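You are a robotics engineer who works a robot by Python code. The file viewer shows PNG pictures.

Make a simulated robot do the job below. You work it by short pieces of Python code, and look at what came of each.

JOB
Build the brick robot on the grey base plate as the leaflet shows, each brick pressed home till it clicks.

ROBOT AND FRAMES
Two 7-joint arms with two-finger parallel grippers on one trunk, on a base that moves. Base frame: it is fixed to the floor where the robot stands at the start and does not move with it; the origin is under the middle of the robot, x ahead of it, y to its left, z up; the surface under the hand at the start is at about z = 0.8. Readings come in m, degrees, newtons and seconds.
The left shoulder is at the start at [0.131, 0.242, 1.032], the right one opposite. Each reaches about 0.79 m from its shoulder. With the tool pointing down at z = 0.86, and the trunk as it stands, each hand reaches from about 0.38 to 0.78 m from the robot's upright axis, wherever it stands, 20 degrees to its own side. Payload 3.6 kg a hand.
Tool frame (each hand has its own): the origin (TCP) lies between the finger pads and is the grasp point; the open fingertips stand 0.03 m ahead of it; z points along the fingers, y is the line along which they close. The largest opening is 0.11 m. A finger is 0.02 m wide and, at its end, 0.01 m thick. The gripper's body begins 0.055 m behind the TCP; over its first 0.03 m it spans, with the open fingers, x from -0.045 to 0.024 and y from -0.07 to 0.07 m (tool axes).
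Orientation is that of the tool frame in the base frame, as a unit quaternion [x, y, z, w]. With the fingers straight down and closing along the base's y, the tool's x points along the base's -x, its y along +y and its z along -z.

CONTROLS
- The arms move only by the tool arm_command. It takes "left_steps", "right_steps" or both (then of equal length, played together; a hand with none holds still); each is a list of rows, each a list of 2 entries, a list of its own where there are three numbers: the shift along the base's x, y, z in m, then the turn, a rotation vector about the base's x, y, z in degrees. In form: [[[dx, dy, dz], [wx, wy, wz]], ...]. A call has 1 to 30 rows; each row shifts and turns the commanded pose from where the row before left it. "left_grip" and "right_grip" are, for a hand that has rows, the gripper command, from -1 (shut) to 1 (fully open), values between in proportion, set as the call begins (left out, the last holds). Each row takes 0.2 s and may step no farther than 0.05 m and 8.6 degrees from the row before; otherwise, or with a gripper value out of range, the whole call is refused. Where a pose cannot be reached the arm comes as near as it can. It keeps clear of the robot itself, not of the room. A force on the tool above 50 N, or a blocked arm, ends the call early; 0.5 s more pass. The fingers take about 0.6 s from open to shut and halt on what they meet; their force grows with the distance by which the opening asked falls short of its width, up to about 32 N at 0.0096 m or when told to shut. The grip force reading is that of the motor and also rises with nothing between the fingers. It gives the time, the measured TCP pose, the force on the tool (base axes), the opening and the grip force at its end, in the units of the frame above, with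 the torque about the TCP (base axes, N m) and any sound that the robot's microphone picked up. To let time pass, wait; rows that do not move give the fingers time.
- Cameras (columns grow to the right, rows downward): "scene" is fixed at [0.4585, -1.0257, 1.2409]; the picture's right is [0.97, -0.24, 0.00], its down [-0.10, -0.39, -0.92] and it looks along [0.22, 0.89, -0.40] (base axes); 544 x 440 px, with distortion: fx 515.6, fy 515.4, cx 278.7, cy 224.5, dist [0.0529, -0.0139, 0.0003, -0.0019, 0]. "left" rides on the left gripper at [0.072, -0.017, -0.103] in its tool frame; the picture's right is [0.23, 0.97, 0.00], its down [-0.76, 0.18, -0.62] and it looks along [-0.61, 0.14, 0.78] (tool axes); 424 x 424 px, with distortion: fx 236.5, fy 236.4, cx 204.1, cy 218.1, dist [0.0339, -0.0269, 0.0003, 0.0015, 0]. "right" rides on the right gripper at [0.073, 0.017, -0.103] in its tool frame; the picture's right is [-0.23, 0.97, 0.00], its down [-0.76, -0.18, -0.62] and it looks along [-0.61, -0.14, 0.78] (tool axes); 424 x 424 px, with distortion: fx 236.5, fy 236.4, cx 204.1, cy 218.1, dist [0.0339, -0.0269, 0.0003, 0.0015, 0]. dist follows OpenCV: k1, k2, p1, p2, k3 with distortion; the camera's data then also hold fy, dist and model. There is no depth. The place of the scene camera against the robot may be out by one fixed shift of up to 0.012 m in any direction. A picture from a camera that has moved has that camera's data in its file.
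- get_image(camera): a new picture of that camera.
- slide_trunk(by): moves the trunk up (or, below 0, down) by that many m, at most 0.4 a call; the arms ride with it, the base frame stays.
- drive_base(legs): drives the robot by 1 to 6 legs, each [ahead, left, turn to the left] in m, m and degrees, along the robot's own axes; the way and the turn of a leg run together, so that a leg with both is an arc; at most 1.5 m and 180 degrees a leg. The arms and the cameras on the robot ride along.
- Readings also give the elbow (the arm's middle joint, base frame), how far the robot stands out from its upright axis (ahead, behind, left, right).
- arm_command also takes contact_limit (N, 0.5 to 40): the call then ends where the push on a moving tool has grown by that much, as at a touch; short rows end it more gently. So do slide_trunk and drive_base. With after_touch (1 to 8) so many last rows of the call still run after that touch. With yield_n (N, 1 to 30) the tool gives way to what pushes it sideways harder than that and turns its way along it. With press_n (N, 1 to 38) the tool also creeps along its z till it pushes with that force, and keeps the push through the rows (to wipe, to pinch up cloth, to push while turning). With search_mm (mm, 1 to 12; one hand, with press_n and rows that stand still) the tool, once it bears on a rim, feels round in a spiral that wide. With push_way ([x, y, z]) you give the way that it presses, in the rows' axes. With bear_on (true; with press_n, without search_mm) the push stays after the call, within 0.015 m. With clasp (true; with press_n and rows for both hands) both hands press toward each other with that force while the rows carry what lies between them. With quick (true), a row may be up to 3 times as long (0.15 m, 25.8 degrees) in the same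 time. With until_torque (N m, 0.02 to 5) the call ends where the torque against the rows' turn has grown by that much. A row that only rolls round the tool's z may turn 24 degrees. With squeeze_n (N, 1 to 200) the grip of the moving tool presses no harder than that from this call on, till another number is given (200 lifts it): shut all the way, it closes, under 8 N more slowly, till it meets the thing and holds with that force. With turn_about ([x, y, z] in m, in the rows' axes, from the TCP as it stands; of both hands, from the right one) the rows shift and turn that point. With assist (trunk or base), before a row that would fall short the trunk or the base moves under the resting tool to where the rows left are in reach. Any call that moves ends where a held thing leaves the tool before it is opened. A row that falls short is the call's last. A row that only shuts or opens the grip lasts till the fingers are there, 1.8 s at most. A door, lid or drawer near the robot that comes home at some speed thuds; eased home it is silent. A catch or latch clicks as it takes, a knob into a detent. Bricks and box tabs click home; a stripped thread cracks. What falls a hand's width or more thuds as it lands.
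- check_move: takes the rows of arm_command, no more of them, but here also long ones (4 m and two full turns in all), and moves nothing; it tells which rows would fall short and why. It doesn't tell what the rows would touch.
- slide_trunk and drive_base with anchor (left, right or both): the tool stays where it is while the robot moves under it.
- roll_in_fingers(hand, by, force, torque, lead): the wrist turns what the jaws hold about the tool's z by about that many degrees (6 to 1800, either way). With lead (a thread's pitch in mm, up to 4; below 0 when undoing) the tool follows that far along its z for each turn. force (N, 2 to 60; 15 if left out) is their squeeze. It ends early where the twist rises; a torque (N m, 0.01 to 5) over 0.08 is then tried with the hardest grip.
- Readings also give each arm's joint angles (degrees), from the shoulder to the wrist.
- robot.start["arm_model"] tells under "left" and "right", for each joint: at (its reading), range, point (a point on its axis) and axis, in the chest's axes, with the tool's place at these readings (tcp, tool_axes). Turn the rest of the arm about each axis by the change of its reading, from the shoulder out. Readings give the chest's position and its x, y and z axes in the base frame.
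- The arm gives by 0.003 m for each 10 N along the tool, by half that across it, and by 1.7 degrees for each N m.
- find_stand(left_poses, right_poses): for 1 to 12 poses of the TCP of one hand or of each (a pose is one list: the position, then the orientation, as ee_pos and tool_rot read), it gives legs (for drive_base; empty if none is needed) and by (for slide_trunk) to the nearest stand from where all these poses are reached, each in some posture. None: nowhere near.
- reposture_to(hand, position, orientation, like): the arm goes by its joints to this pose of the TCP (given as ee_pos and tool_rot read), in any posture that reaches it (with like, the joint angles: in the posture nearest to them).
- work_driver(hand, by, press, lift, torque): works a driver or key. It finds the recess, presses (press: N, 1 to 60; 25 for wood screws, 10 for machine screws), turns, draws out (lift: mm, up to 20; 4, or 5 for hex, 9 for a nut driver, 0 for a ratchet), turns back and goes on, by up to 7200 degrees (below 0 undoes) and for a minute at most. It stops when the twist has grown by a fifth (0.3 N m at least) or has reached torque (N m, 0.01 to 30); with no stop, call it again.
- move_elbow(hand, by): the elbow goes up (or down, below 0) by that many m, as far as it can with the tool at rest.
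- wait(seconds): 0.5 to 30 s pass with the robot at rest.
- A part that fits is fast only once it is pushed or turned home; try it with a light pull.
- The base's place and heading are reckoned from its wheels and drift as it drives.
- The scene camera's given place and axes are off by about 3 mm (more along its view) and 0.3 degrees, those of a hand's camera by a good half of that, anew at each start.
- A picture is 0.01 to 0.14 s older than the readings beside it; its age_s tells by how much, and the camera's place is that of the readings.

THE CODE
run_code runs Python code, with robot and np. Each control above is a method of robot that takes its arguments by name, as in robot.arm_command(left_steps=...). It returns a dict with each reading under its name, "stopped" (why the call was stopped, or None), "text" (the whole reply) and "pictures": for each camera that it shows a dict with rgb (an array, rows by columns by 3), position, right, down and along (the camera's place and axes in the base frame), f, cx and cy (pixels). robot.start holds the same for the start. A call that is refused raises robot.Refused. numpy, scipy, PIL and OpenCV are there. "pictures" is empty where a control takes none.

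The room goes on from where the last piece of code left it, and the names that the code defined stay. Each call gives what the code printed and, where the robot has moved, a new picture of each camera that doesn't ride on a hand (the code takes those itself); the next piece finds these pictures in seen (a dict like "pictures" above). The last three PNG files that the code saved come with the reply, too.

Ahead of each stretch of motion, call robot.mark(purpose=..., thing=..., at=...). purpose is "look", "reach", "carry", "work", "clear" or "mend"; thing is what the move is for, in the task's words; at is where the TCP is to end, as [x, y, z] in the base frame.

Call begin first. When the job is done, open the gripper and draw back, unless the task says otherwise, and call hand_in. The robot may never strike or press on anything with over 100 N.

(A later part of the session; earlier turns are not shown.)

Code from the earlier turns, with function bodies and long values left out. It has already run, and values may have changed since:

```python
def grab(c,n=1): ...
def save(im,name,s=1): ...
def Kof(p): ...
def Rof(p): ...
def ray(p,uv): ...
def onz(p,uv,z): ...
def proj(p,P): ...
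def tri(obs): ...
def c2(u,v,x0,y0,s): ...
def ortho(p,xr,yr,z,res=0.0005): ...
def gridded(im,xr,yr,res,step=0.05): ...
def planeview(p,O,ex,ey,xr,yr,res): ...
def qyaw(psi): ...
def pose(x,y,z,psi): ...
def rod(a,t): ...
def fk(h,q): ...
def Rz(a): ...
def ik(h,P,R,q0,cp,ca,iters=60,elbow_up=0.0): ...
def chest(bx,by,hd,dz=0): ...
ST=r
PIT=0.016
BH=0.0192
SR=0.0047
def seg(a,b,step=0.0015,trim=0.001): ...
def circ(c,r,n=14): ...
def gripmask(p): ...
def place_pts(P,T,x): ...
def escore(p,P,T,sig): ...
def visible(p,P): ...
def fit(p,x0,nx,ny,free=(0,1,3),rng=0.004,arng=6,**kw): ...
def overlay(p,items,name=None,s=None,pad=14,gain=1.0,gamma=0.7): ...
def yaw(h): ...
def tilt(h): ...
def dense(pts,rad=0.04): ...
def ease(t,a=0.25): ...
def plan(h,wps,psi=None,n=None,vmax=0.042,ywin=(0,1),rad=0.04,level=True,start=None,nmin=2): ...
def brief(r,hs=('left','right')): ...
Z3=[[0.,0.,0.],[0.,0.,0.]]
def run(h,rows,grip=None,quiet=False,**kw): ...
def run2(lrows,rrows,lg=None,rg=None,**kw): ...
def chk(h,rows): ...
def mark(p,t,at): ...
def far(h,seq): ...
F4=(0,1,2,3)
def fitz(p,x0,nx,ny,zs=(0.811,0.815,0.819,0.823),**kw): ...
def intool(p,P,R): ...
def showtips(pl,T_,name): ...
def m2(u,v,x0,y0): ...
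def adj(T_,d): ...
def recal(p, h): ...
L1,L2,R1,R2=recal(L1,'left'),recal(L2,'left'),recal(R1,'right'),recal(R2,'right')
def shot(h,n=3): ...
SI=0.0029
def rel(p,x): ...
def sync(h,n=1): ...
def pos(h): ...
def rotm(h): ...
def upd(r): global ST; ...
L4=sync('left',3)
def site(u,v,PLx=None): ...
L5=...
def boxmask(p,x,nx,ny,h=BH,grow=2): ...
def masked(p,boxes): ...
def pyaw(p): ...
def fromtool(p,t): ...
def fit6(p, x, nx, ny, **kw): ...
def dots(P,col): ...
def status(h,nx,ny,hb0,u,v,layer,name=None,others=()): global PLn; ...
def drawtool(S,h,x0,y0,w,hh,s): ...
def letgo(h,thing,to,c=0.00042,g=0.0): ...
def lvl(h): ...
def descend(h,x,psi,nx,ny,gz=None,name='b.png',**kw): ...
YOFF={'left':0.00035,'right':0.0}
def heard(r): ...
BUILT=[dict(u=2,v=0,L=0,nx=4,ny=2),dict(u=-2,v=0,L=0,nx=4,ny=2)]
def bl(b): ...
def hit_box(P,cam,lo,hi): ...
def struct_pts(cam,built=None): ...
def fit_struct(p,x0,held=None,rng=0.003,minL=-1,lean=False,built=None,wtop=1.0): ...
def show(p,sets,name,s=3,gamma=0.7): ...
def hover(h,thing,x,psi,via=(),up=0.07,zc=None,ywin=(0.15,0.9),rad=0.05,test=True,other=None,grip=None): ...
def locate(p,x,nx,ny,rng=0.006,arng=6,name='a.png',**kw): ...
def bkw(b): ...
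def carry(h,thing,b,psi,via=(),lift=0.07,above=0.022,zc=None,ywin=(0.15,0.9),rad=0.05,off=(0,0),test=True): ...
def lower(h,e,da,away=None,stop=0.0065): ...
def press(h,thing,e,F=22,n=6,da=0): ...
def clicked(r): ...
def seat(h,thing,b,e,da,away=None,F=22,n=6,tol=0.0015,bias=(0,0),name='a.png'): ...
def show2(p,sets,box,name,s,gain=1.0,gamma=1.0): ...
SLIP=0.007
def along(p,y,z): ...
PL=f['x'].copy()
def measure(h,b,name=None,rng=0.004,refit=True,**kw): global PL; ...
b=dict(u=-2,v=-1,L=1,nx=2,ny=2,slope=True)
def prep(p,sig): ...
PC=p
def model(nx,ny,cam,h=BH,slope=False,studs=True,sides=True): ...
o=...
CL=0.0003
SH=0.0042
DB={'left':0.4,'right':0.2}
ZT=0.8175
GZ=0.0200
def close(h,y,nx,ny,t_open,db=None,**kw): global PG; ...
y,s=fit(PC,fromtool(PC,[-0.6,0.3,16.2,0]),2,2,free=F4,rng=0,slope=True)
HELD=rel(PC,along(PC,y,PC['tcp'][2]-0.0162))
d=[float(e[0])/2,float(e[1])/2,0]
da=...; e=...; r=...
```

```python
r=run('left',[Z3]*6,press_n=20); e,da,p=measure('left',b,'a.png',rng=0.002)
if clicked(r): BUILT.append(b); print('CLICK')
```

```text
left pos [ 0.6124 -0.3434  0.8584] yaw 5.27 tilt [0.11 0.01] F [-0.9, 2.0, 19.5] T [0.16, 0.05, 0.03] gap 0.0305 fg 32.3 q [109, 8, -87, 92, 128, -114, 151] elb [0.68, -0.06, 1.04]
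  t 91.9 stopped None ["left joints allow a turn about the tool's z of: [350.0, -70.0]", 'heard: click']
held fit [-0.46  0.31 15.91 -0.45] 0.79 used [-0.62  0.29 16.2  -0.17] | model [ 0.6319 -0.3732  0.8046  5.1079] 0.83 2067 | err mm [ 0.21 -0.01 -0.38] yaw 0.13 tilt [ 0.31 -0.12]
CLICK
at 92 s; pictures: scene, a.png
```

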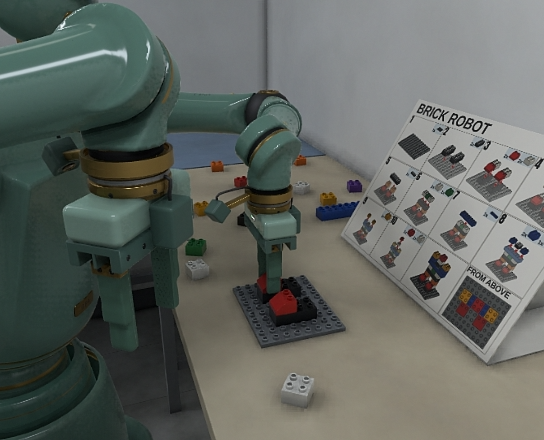

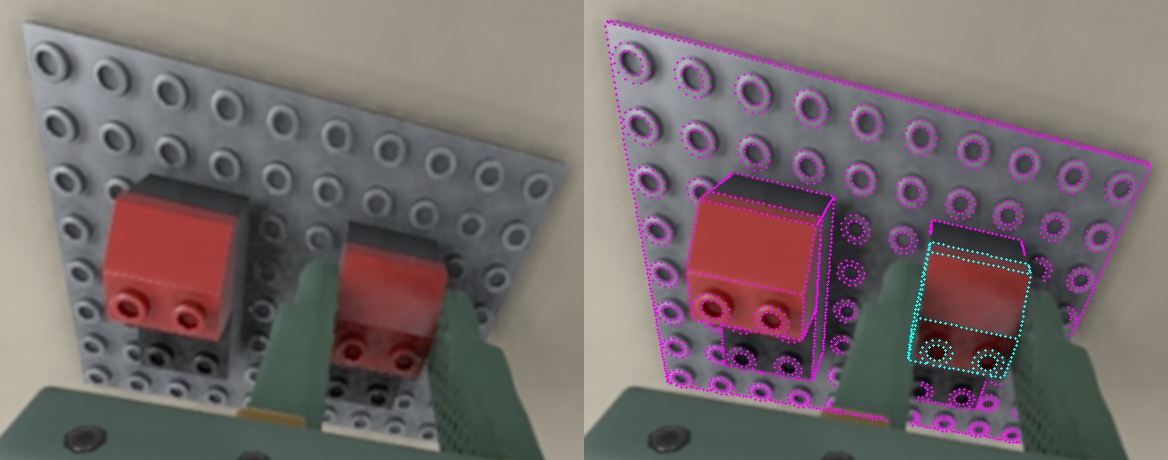

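```python
p=letgo('left','red slope brick',pos('left')+[0,0,0.06])
f=fit_struct(p,PL,rng=0.002); PL=f['x'].copy(); print(PL,f['s'])
sync('right'); p0=pos('left')
xo1=np.array([0.620,0.349,ZT,-5.0])
lr=plan('left',[[p0[0],p0[1],0.93],[0.70,-0.03,0.93],[0.67,0.25,0.92],[xo1[0],xo1[1],ZT+GZ+0.07]],-5,rad=0.07,level=False); chk('left',lr)
xw1=np.array([0.600,-0.561,ZT,-122.0])
rr=[Z3]*5+plan('right',[[0.55,-0.58,0.95],[xw1[0],xw1[1],ZT+GZ+0.07]],-122,level=False); print(len(lr),len(rr))
n=max(len(lr),len(rr)); print(robot.check_move(left_steps=lr+[Z3]*(n-len(lr)),right_steps=rr+[Z3]*(n-len(rr)))['text'])
mark('reach','white 2x2 brick',[xw1[0],xw1[1],ZT+GZ])
run2(lr,rr)
p=sync('right',3); x,s=locate(p,xw1,2,2); save(p['rgb'],'b.png',2)
far('right',[([x[0],x[1],0.838],-122),([x[0],x[1],0.91],-122),([0.651,-0.404,0.9],-175),([0.651,-0.404,0.86],-175),([0.651,-0.404,0.92],-175),([0.511,-0.233,0.91],-162),([0.511,-0.233,0.837],-162),([0.511,-0.233,0.91],-162),([0.647,-0.339,0.86],-175)])
```

```text
eased [0.5, -2.1, 3.9] []
opened [0.5, -0.6, 0.0] 0.0547 []
[ 0.6325 -0.3725  0.8037  5.0788] 0.8166492705391148
every row is in reach
25 19
every row is in reach
left pos [0.6201 0.3482 0.9086] yaw -4.47 tilt [ 0.23 -0.01] F [-0.5, 0.4, 0.6] T [-0.02, 0.02, 0.02] gap 0.0547 fg 0.0 q [114, 128, -79, 112, 142, -134, 54] elb [0.34, 0.37, 1.02]
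right pos [ 0.6026 -0.5592  0.9054] yaw -121.85 tilt [ 0.11 -0.2 ] F [0.5, -0.6, 0.3] T [0.01, 0.0, -0.01] gap 0.0577 fg 0.0 q [124, 41, -101, 92, -113, 108, -68] elb [0.33, -0.65, 1.1]
  t 98.8 stopped None ["left joints allow a turn about the tool's z of: [250.0, -180.0]", "right joints allow a turn about the tool's z of: [260.0, -100.0]"]
seen [   0.5979   -0.56      0.8175 -121.6981] 1.1 free z [   0.5983   -0.5597    0.8193 -121.9463] 1.11 in tool [-1.85 -3.88 88.31 -0.04]
every row is in reach
at 99 s; pictures: scene, a.png, b.png
```

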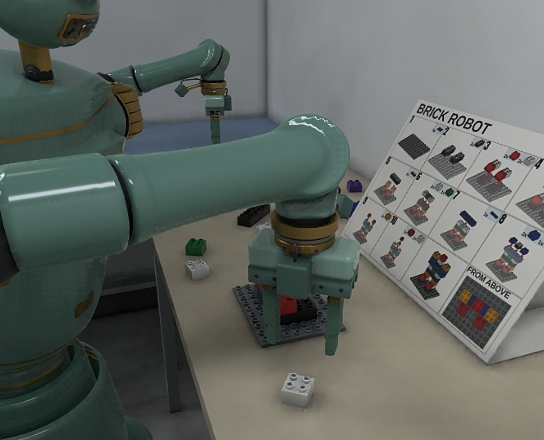

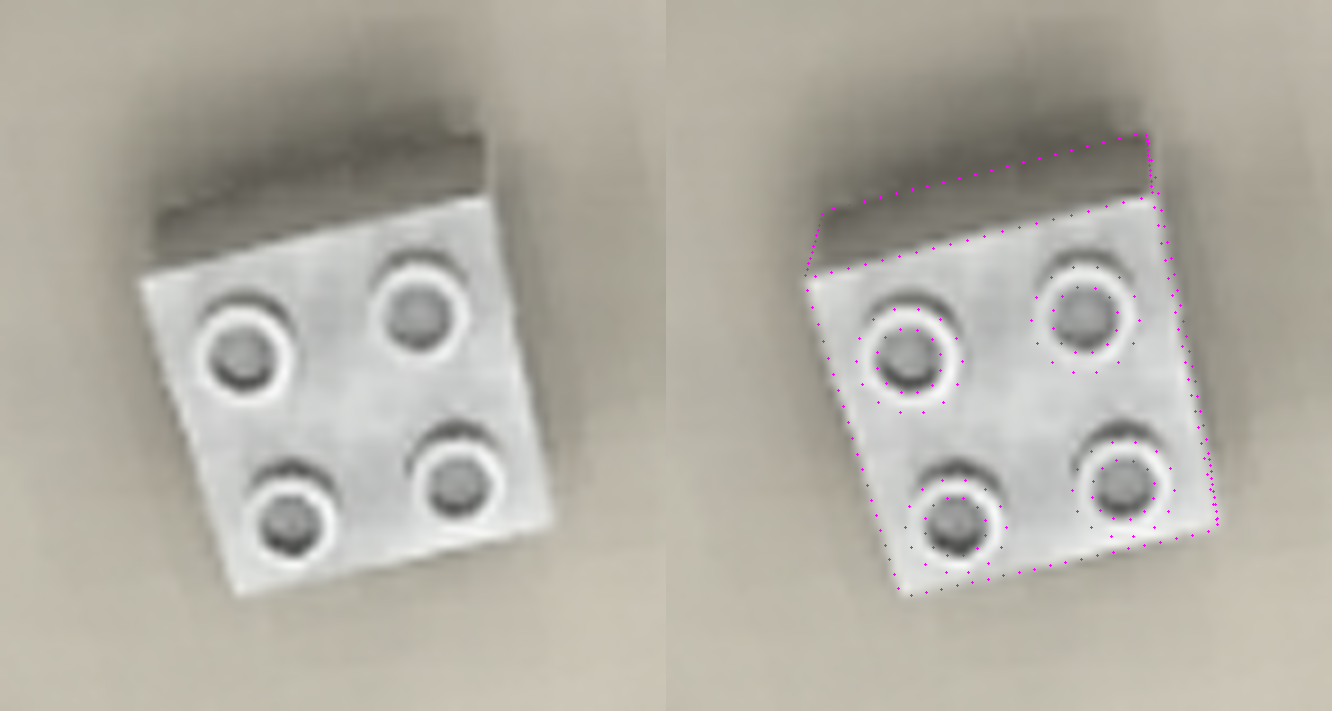

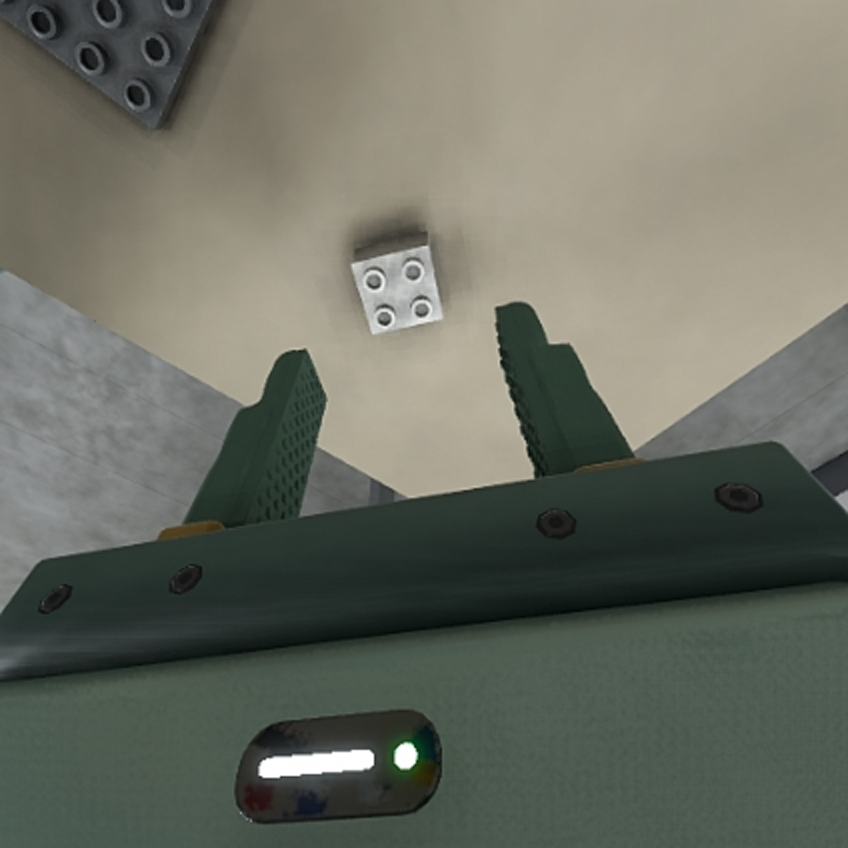

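```python
def pick(h,x,psi,nx,ny,gz=0.018,zr=(15,21.5),**kw):
    global HELD
    p,y=descend(h,x,psi,nx,ny,gz=gz,**kw); t=rel(p,y)
    if abs(t[0])<3 and abs(t[1])<4 and zr[0]<t[2]<zr[1]:
        HELD=close(h,y,nx,ny,t,**kw); return 0.027<ST[h+'_finger_gap']<0.034
    print('not closed'); return False
b=dict(u=2,v=1,L=1,nx=2,ny=2)
if pick('right',x,x[3],2,2):
    if carry('right','white 2x2 brick',b,PL[3]-180,above=0.029,off=(0.001,0),ywin=(0.1,0.95)):
        e,da,p=measure('right',b,'a.png',rng=0.005)
```

```text
right pos [ 0.5983 -0.5605  0.8337] yaw -121.85 tilt [ 0.06 -0.1 ] F [0.7, -0.3, -0.9] T [-0.02, -0.02, 0.01] gap 0.0577 fg 0.1 q [116, 42, -101, 94, -116, 100, -62] elb [0.33, -0.66, 1.06]
  t 100.2 stopped None ["right joints allow a turn about the tool's z of: [260.0, -110.0]"]
at grasp [   0.5983   -0.5597    0.8181 -122.292 ] [ 0.07  0.34 17.22 -0.37] 0.86
held fit [ 0.27  0.01 17.04 -0.38] 0.79 -> used [ 0.33  0.03 16.93 -0.38] table-based depth 18.2 gap 0.0306 F [0.8, 0.2, 0.4]
right pos [ 0.6511 -0.4031  0.8874] yaw -174.96 tilt [-0.23  0.1 ] F [0.5, 0.4, 0.5] T [0.04, 0.02, -0.03] gap 0.0306 fg 31.5 q [116, 19, -92, 88, -119, 111, 2] elb [0.42, -0.58, 1.07]
  t 103.8 stopped None ["right joints allow a turn about the tool's z of: [190.0, -180.0]"]
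held fit [-0.18 -0.05 17.76 -0.61] 1.30 used [ 0.32  0.06 16.93 -0.5 ] | model [ 0.6309 -0.3745  0.8052  5.3976] 0.85 1799 | err mm [ -2.71  -0.48 -27.58] yaw 0.78 tilt [-0.34  0.11]
at 104 s; pictures: scene, b.png, a.png
```

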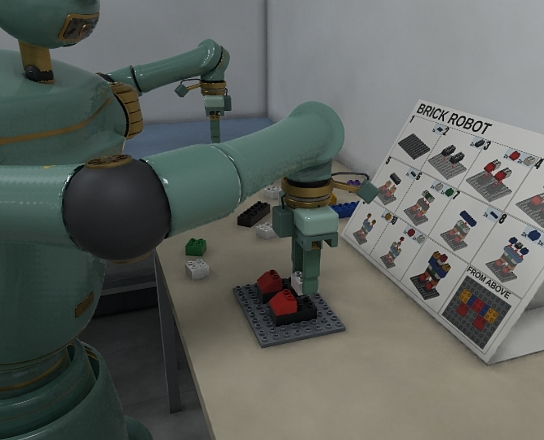

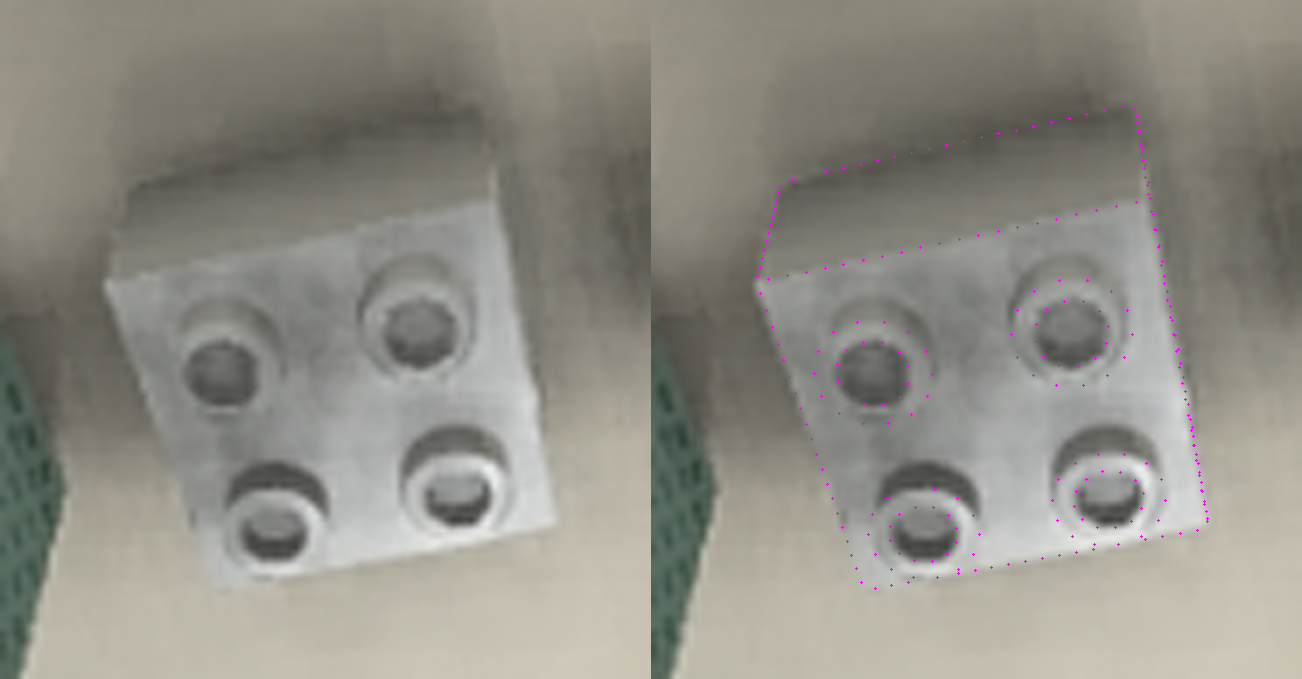

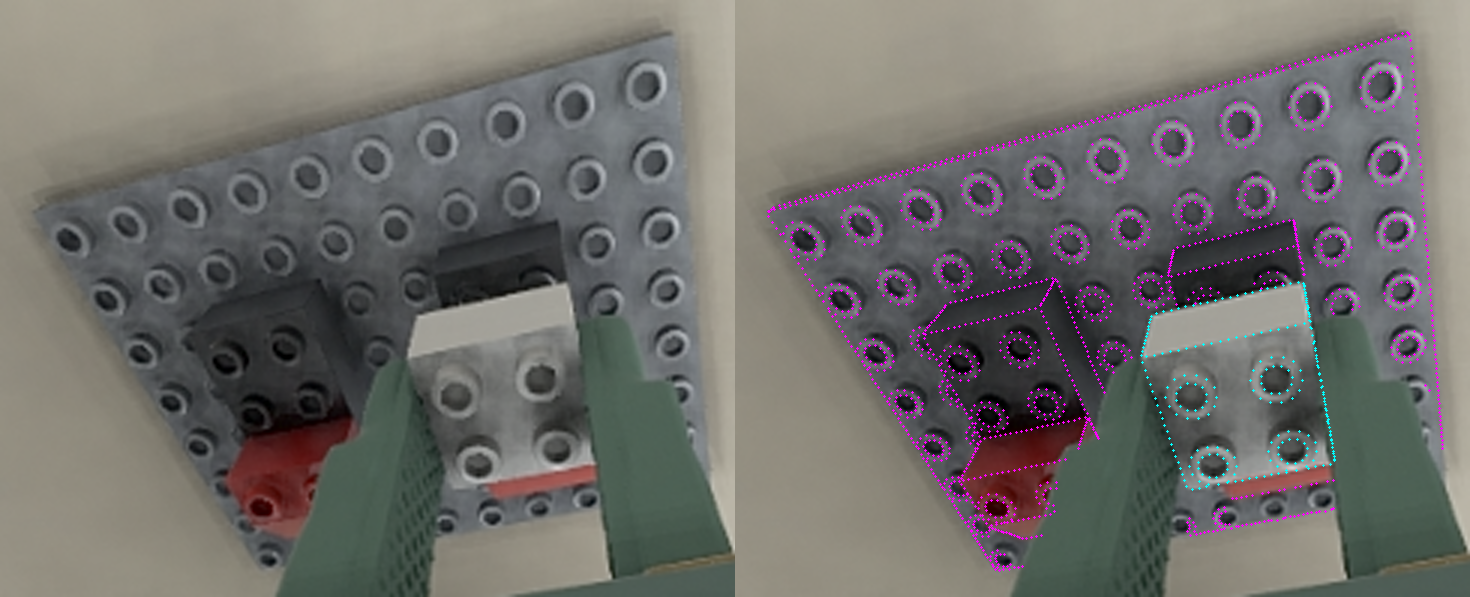

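```python
def setdepth(p,b,z):
    global HELD
    y,s=fit(p,fromtool(p,HELD),b['nx'],b['ny'],free=F4,rng=0,**bkw(b)); k=np.round(HELD[3]/90)*90
    t=rel(p,along(p,y,y[2]+(rel(p,y)[2]-z)/1000)); t[3]=0.5*(t[3]+k+HELD[3]); HELD=t; print('HELD',HELD)
def seat(h,thing,b,e,da,away=None,F=20,n=6,tol=0.0022,name='a.png',do_lower=True,**kw):
    if do_lower:
        r=lower(h,e,da,away,stop=0.006)
        if abs(r[h+'_contact_force'][2])>3: print('touched early'); measure(h,b,name,rng=0.002,**kw); return False
    e,da,p=measure(h,b,None,rng=0.002,**kw)
    if np.linalg.norm(e[:2])>tol or abs(da)>1.5: print('too far off; not pressed'); return False
    mark('work',thing,pos(h)+e)
    r=run(h,[[[float(e[0]),float(e[1]),0],[0,0,float(da) if abs(da)>0.3 else 0.]]]+[Z3]*3,press_n=3.5,quiet=True); ck=clicked(r); print('touch F',r[h+'_contact_force'],heard(r))
    for i in range(3):
        e,da,p=measure(h,b,None,rng=0.001,**kw)
        if e[2]>-0.0033 or (np.linalg.norm(e[:2])<0.00042 and abs(da)<0.8) or i==2: break
        d=[float(e[0]),float(e[1]),0]
        r=run(h,[[d,[0,0,float(da) if abs(da)>0.4 else 0.]],Z3,Z3],press_n=3.5,quiet=True); ck|=clicked(r); print('slide F',r[h+'_contact_force'],heard(r))
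    r=run(h,[Z3]*n,press_n=F); ck|=clicked(r)
    e,da,p=measure(h,b,name,rng=0.001,**kw)
    if ck: BUILT.append(b); print('CLICK')
    return ck
setdepth(p,b,17.4); e,da,p=measure('right',b)
ok=seat('right','white 2x2 brick',b,e,da,away=(0.0015,0))
```

```text
HELD [ 0.03   0.01  17.4   -0.495]
held fit [-0.18 -0.05 17.76 -0.61] 1.31 used [ 0.03  0.01 17.4  -0.55] | model [ 0.6309 -0.3745  0.8052  5.4016] 0.86 1773 | err mm [ -2.41  -0.49 -27.11] yaw 0.84 tilt [-0.34  0.11]
right pos [ 0.6496 -0.4046  0.8661] yaw -174.27 tilt [0.45 0.14] F [0.0, 0.0, -0.2] T [-0.03, 0.02, 0.0] gap 0.0306 fg 31.8 q [113, 20, -92, 89, -120, 109, 3] elb [0.42, -0.59, 1.06]
  t 105.1 stopped None ["right joints allow a turn about the tool's z of: [190.0, -180.0]"]
held fit [-0.03 -0.05 17.44 -0.07] 1.34 used [ 0.01 -0.02 17.4  -0.28] | model [ 0.6309 -0.3726  0.8052  5.4202] 0.91 1726 | err mm [-0.52  0.09 -6.65] yaw -0.12 tilt [0.38 0.15]
touch F [-0.5, -1.5, 4.0] []
held fit [-0.05 -0.04 17.5  -0.2 ] 1.32 used [ 0.02 -0.01 17.4  -0.35] | model [ 0.6306 -0.3734  0.8062  5.4802] 0.89 1697 | err mm [-0.2   0.19 -3.59] yaw 0.11 tilt [ 0.32 -0.19]
right pos [ 0.6495 -0.4038  0.8609] yaw -174.27 tilt [ 0.13 -0.22] F [0.2, -2.0, 20.6] T [-0.24, 0.14, -0.01] gap 0.0306 fg 31.5 q [113, 20, -92, 89, -120, 108, 4] elb [0.42, -0.58, 1.05]
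  t 107.5 stopped None ["right joints allow a turn about the tool's z of: [190.0, -180.0]", 'heard: click']
held fit [-0.2  -0.05 17.77 -0.47] 1.29 used [ 0.02  0.01 17.4  -0.48] | model [ 0.6304 -0.3723  0.8047  5.3823] 0.91 1688 | err mm [-0.32 -0.01 -0.48] yaw 0.18 tilt [-0.1  -0.16]
CLICK
at 108 s; pictures: scene, a.png
```

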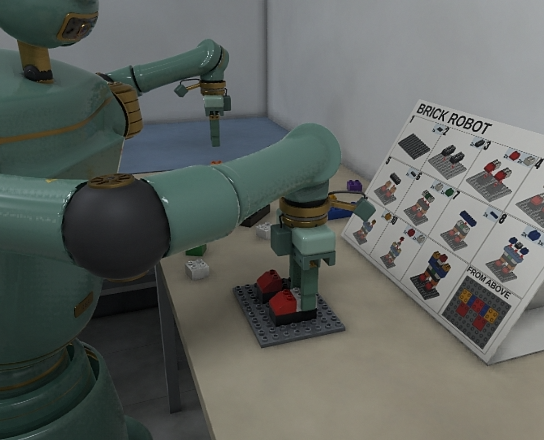

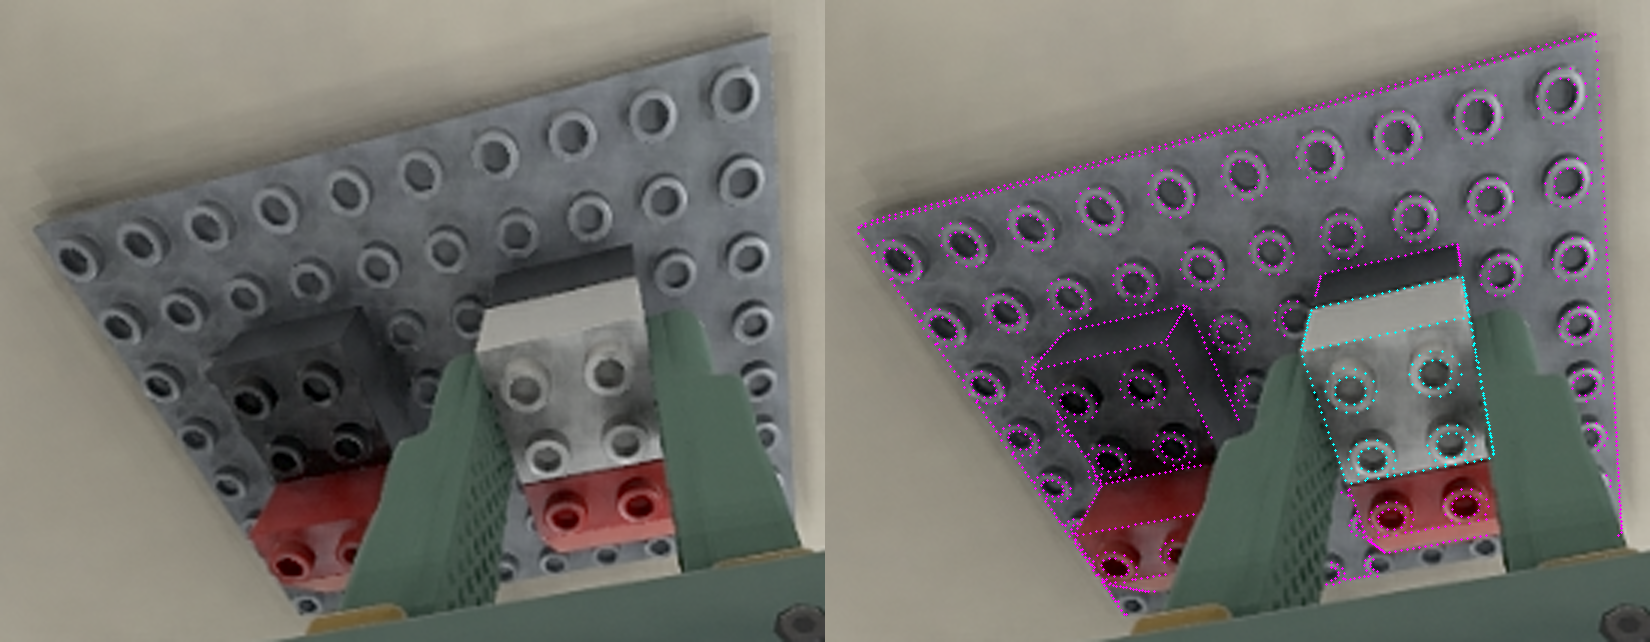

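```python
def done(h,thing):
    global PL
    p=letgo(h,thing,pos(h)+[0,0,0.06])
    f=fit_struct(p,PL,rng=0.002); PL=f['x'].copy(); print('model',PL,round(f['s'],2)); return p
p=done('right','white 2x2 brick')
xw2=np.array([0.510,-0.233,ZT,-162.4])
p=hover('right','white 2x2 brick',xw2,-162.4,zc=0.92)
x,s=locate(p,xw2,2,2)
b=dict(u=-2,v=1,L=1,nx=2,ny=2)
if s>0.7 and pick('right',x,x[3],2,2):
    if carry('right','white 2x2 brick',b,PL[3]-180,above=0.029,off=(0.001,0),ywin=(0.1,0.95)):
        e,da,p=measure('right',b,'c.png',rng=0.005)
```

```text
eased [1.1, 0.2, 2.8] []
opened [-0.1, 0.3, 0.0] 0.0554 []
model [ 0.6304 -0.3734  0.8058  5.3318] 0.99
right pos [ 0.5103 -0.2333  0.9078] yaw -162.17 tilt [-0.1  -0.13] F [0.1, 0.1, 0.0] T [0.0, -0.01, 0.01] gap 0.0554 fg 0.2 q [115, 6, -83, 116, -119, 115, 30] elb [0.46, -0.52, 1.07]
  t 111.1 stopped None ["right joints allow a turn about the tool's z of: [170.0, -210.0]"]
seen [   0.5091   -0.2309    0.8175 -162.4407] 0.97 free z [   0.5093   -0.2309    0.8179 -162.6496] 0.97 in tool [-1.26 -2.04 88.17 -0.38]
right pos [ 0.5107 -0.2312  0.8356] yaw -162.75 tilt [0.17 0.37] F [-0.6, 0.4, 0.3] T [0.01, -0.03, 0.0] gap 0.0554 fg 0.0 q [108, 6, -90, 117, -125, 109, 34] elb [0.47, -0.52, 1.03]
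  t 112.4 stopped None ["right joints allow a turn about the tool's z of: [160.0, -210.0]"]
at grasp [   0.5095   -0.2304    0.8188 -162.2812] [-0.54  0.58 18.77  0.46] 0.85
held fit [-0.19 -0.06 18.22 -0.35] 0.8 -> used [-0.23 -0.07 18.29 -0.35] table-based depth 20.2 gap 0.0306 F [0.6, 0.5, 0.4]
right pos [ 0.6444 -0.3419  0.8904] yaw -174.38 tilt [ 0.58 -0.09] F [-0.8, 0.0, 0.3] T [-0.01, -0.01, 0.04] gap 0.0306 fg 32.4 q [115, 13, -90, 90, -119, 111, 10] elb [0.44, -0.55, 1.07]
  t 115.0 stopped None ["right joints allow a turn about the tool's z of: [180.0, -180.0]"]
held fit [-0.05 -0.15 18.19 -0.07] 1.24 used [-0.16 -0.13 18.29 -0.21] | model [ 0.6305 -0.3732  0.8057  5.4162] 1.00 2091 | err mm [ -0.35   0.54 -29.76] yaw 0.07 tilt [0.46 0.13]
at 115 s; pictures: scene, a.png, b.png, c.png
```

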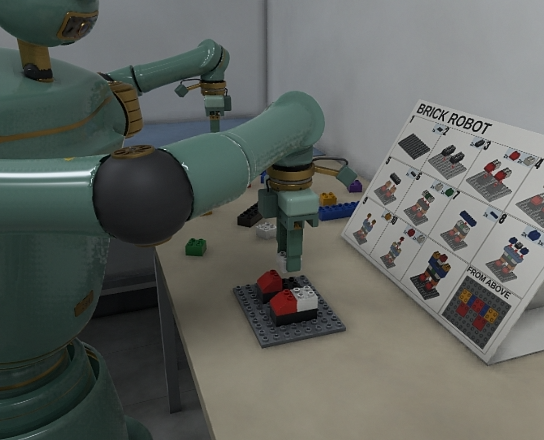

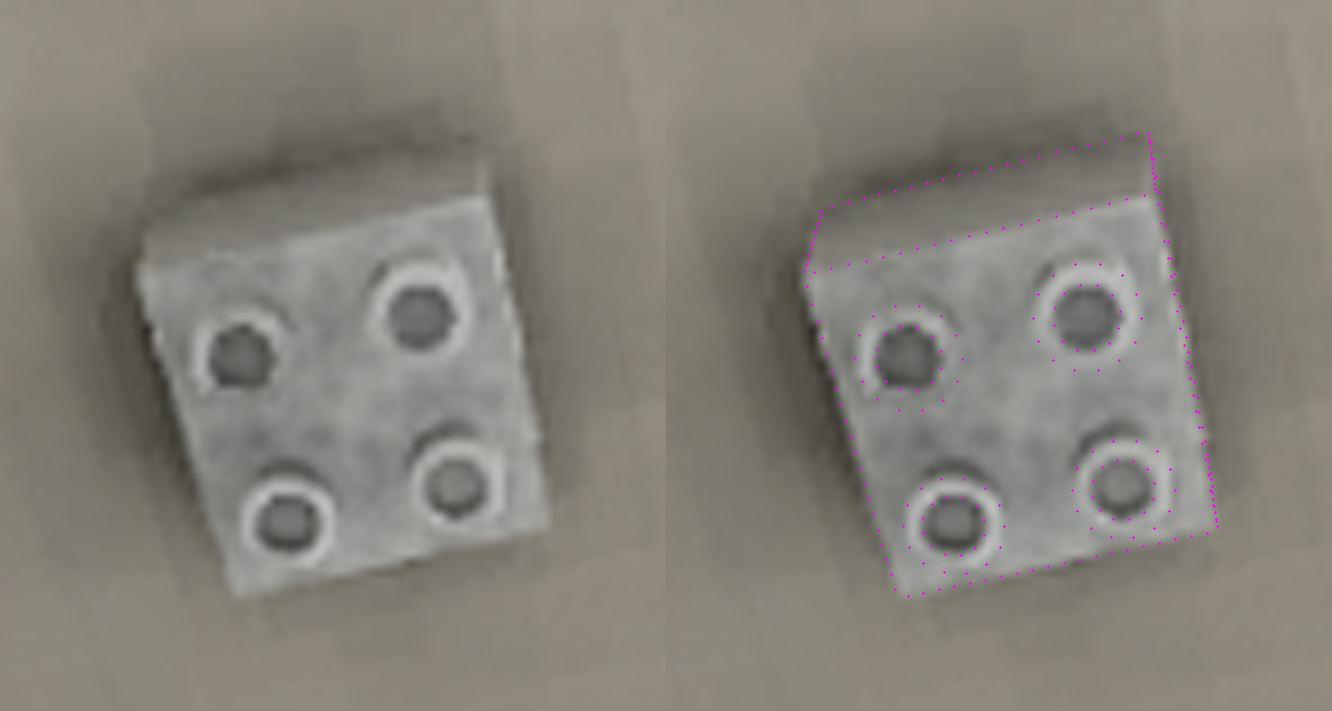

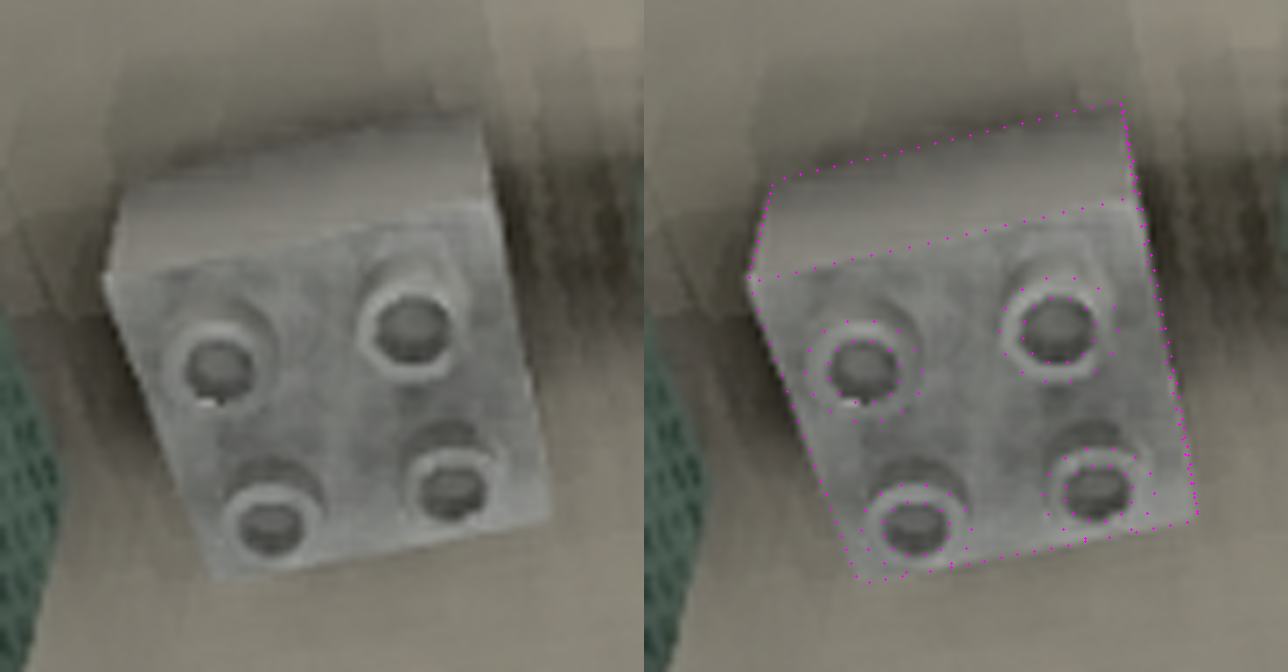

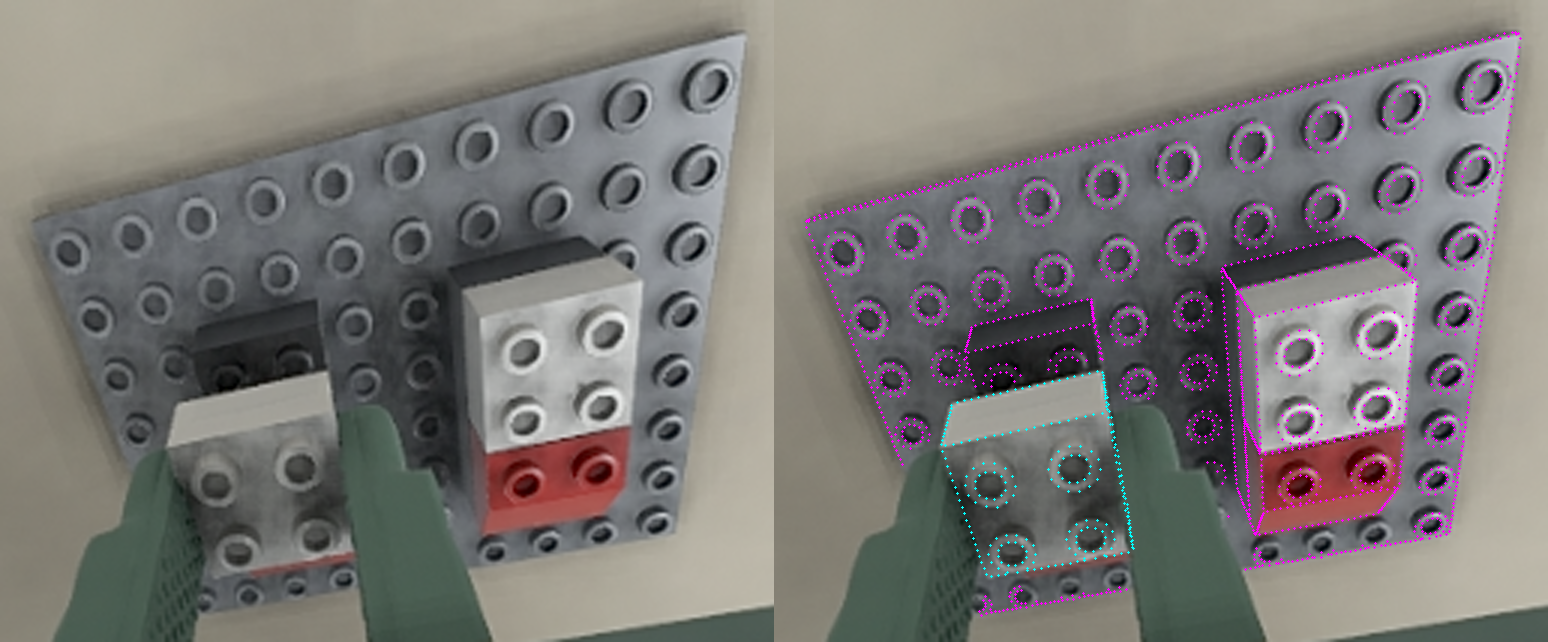

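```python
setdepth(p,b,18.4); e,da,p=measure('right',b)
ok=seat('right','white 2x2 brick',b,e,da,away=(0.0015,0))
```

```text
HELD [-0.17 -0.18 18.4  -0.21]
held fit [-0.11 -0.15 18.32 -0.2 ] 1.25 used [-0.16 -0.17 18.4  -0.21] | model [ 0.6305 -0.3732  0.8057  5.4156] 1.00 2087 | err mm [ -0.34   0.49 -29.64] yaw 0.06 tilt [0.46 0.13]
right pos [ 0.6443 -0.3416  0.8673] yaw -174.50 tilt [0.1  0.23] F [0.0, -0.1, 0.0] T [0.02, 0.0, -0.02] gap 0.0306 fg 31.8 q [112, 13, -91, 90, -121, 109, 12] elb [0.44, -0.55, 1.06]
  t 116.2 stopped None ["right joints allow a turn about the tool's z of: [180.0, -190.0]"]
held fit [-0.07 -0.16 18.15 -0.4 ] 1.29 used [-0.2  -0.19 18.4  -0.3 ] | model [ 0.6306 -0.3726  0.8033  5.4541] 1.04 2003 | err mm [-0.9  -0.   -6.08] yaw 0.22 tilt [0.08 0.19]
touch F [0.3, -0.5, 3.2] []
held fit [ 0.02 -0.11 17.97 -0.34] 1.27 used [-0.21 -0.18 18.4  -0.27] | model [ 0.6304 -0.3745  0.8048  5.4027] 1.03 2026 | err mm [-0.08 -0.04 -3.91] yaw 0.22 tilt [0.06 0.09]
right pos [ 0.6445 -0.3416  0.8607] yaw -174.50 tilt [-0.01  0.11] F [1.9, -3.2, 19.0] T [-0.06, 0.13, -0.01] gap 0.0306 fg 31.8 q [112, 13, -91, 90, -121, 109, 12] elb [0.45, -0.55, 1.05]
  t 118.6 stopped None ["right joints allow a turn about the tool's z of: [180.0, -190.0]", 'heard: click']
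held fit [-0.19 -0.15 18.35 -0.56] 1.23 used [-0.2  -0.16 18.4  -0.38] | model [ 0.6307 -0.374   0.8044  5.3956] 1.05 1998 | err mm [-0.15 -0.19 -0.38] yaw 0.30 tilt [-0.07  0.15]
CLICK
at 119 s; pictures: scene, a.png
```

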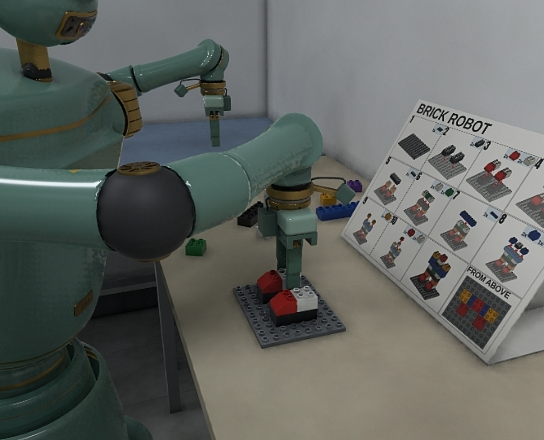

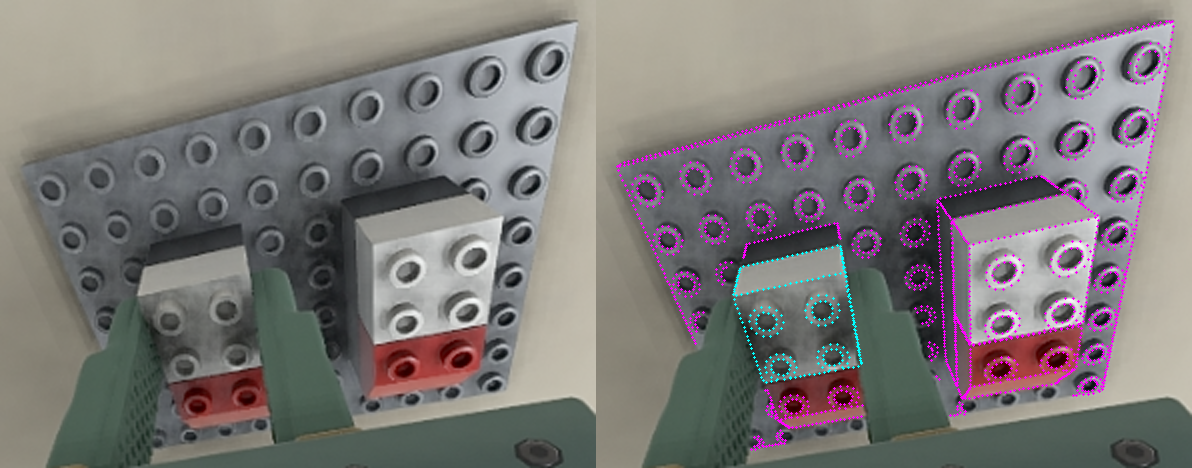

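```python
p=done('right','white 2x2 brick'); p0=pos('right')
mark('clear','white 2x2 brick',[0.41,-0.60,0.98])
rows=plan('right',[[p0[0],p0[1],0.94],[0.41,-0.60,0.98]],None,rad=0.05,level=False); chk('right',rows); run('right',rows)
p=sync('left',3); x,s=locate(p,xo1,2,2)
b=dict(u=2,v=1,L=2,nx=2,ny=2)
mark('reach','orange 2x2 brick',[x[0],x[1],x[2]+0.018])
if s>0.7 and pick('left',x,x[3],2,2):
    if carry('left','orange 2x2 brick',b,PL[3],via=[[0.67,0.25,0.915],[0.70,-0.03,0.93]],rad=0.06):
        e,da,p=measure('left',b,'c.png',rng=0.005)
```

```text
eased [0.8, -0.3, 3.6] []
opened [-0.1, -0.6, 0.5] 0.0556 []
model [ 0.6305 -0.3738  0.8054  5.4844] 1.08
every row is in reach
right pos [ 0.411  -0.6007  0.98  ] yaw -174.50 tilt [0.11 0.12] F [-0.3, 0.9, -0.7] T [0.02, 0.02, 0.0] gap 0.0556 fg 0.1 q [139, 74, -96, 122, -119, 133, -30] elb [0.15, -0.69, 1.09]
  t 123.0 stopped None ["right joints allow a turn about the tool's z of: [220.0, -140.0]"]
seen [ 0.6209  0.3524  0.8175 -0.9612] 0.77 free z [ 0.6208  0.3524  0.8178 -0.9406] 0.77 in tool [-1.21  1.72 90.11  3.64]
left pos [0.6206 0.3511 0.8352] yaw -1.26 tilt [-0.34  0.46] F [-0.2, -0.1, 0.2] T [0.02, 0.01, 0.0] gap 0.0547 fg 0.1 q [127, 130, -97, 113, 127, -127, 51] elb [0.34, 0.36, 0.98]
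  t 124.5 stopped None ["left joints allow a turn about the tool's z of: [240.0, -190.0]"]
at grasp [ 0.6212  0.3517  0.8168 -0.6791] [-0.67 -0.36 18.22  0.83] 0.8
held fit [-0.84  0.2  18.17  0.48] 0.75 -> used [-0.62  0.14 17.8   0.48] table-based depth 18.1 gap 0.0305 F [0.0, 0.6, 0.6]
left pos [ 0.6493 -0.4059  0.9027] yaw 5.96 tilt [-0.47  0.2 ] F [0.7, 0.9, 0.0] T [0.02, 0.03, 0.01] gap 0.0305 fg 31.6 q [108, -4, -79, 67, 129, -124, 144] elb [0.65, -0.12, 1.05]
  t 131.3 stopped None ["left joints allow a turn about the tool's z of: [340.0, -60.0]"]
held fit [-1.03  0.24 18.3   0.47] 0.84 used [-0.69  0.15 17.8   0.48] | model [ 0.6325 -0.3735  0.8054  5.1875] 0.80 2407 | err mm [  2.16   1.52 -22.7 ] yaw -1.14 tilt [-0.16  0.07]
at 131 s; pictures: scene, a.png, b.png, c.png
```

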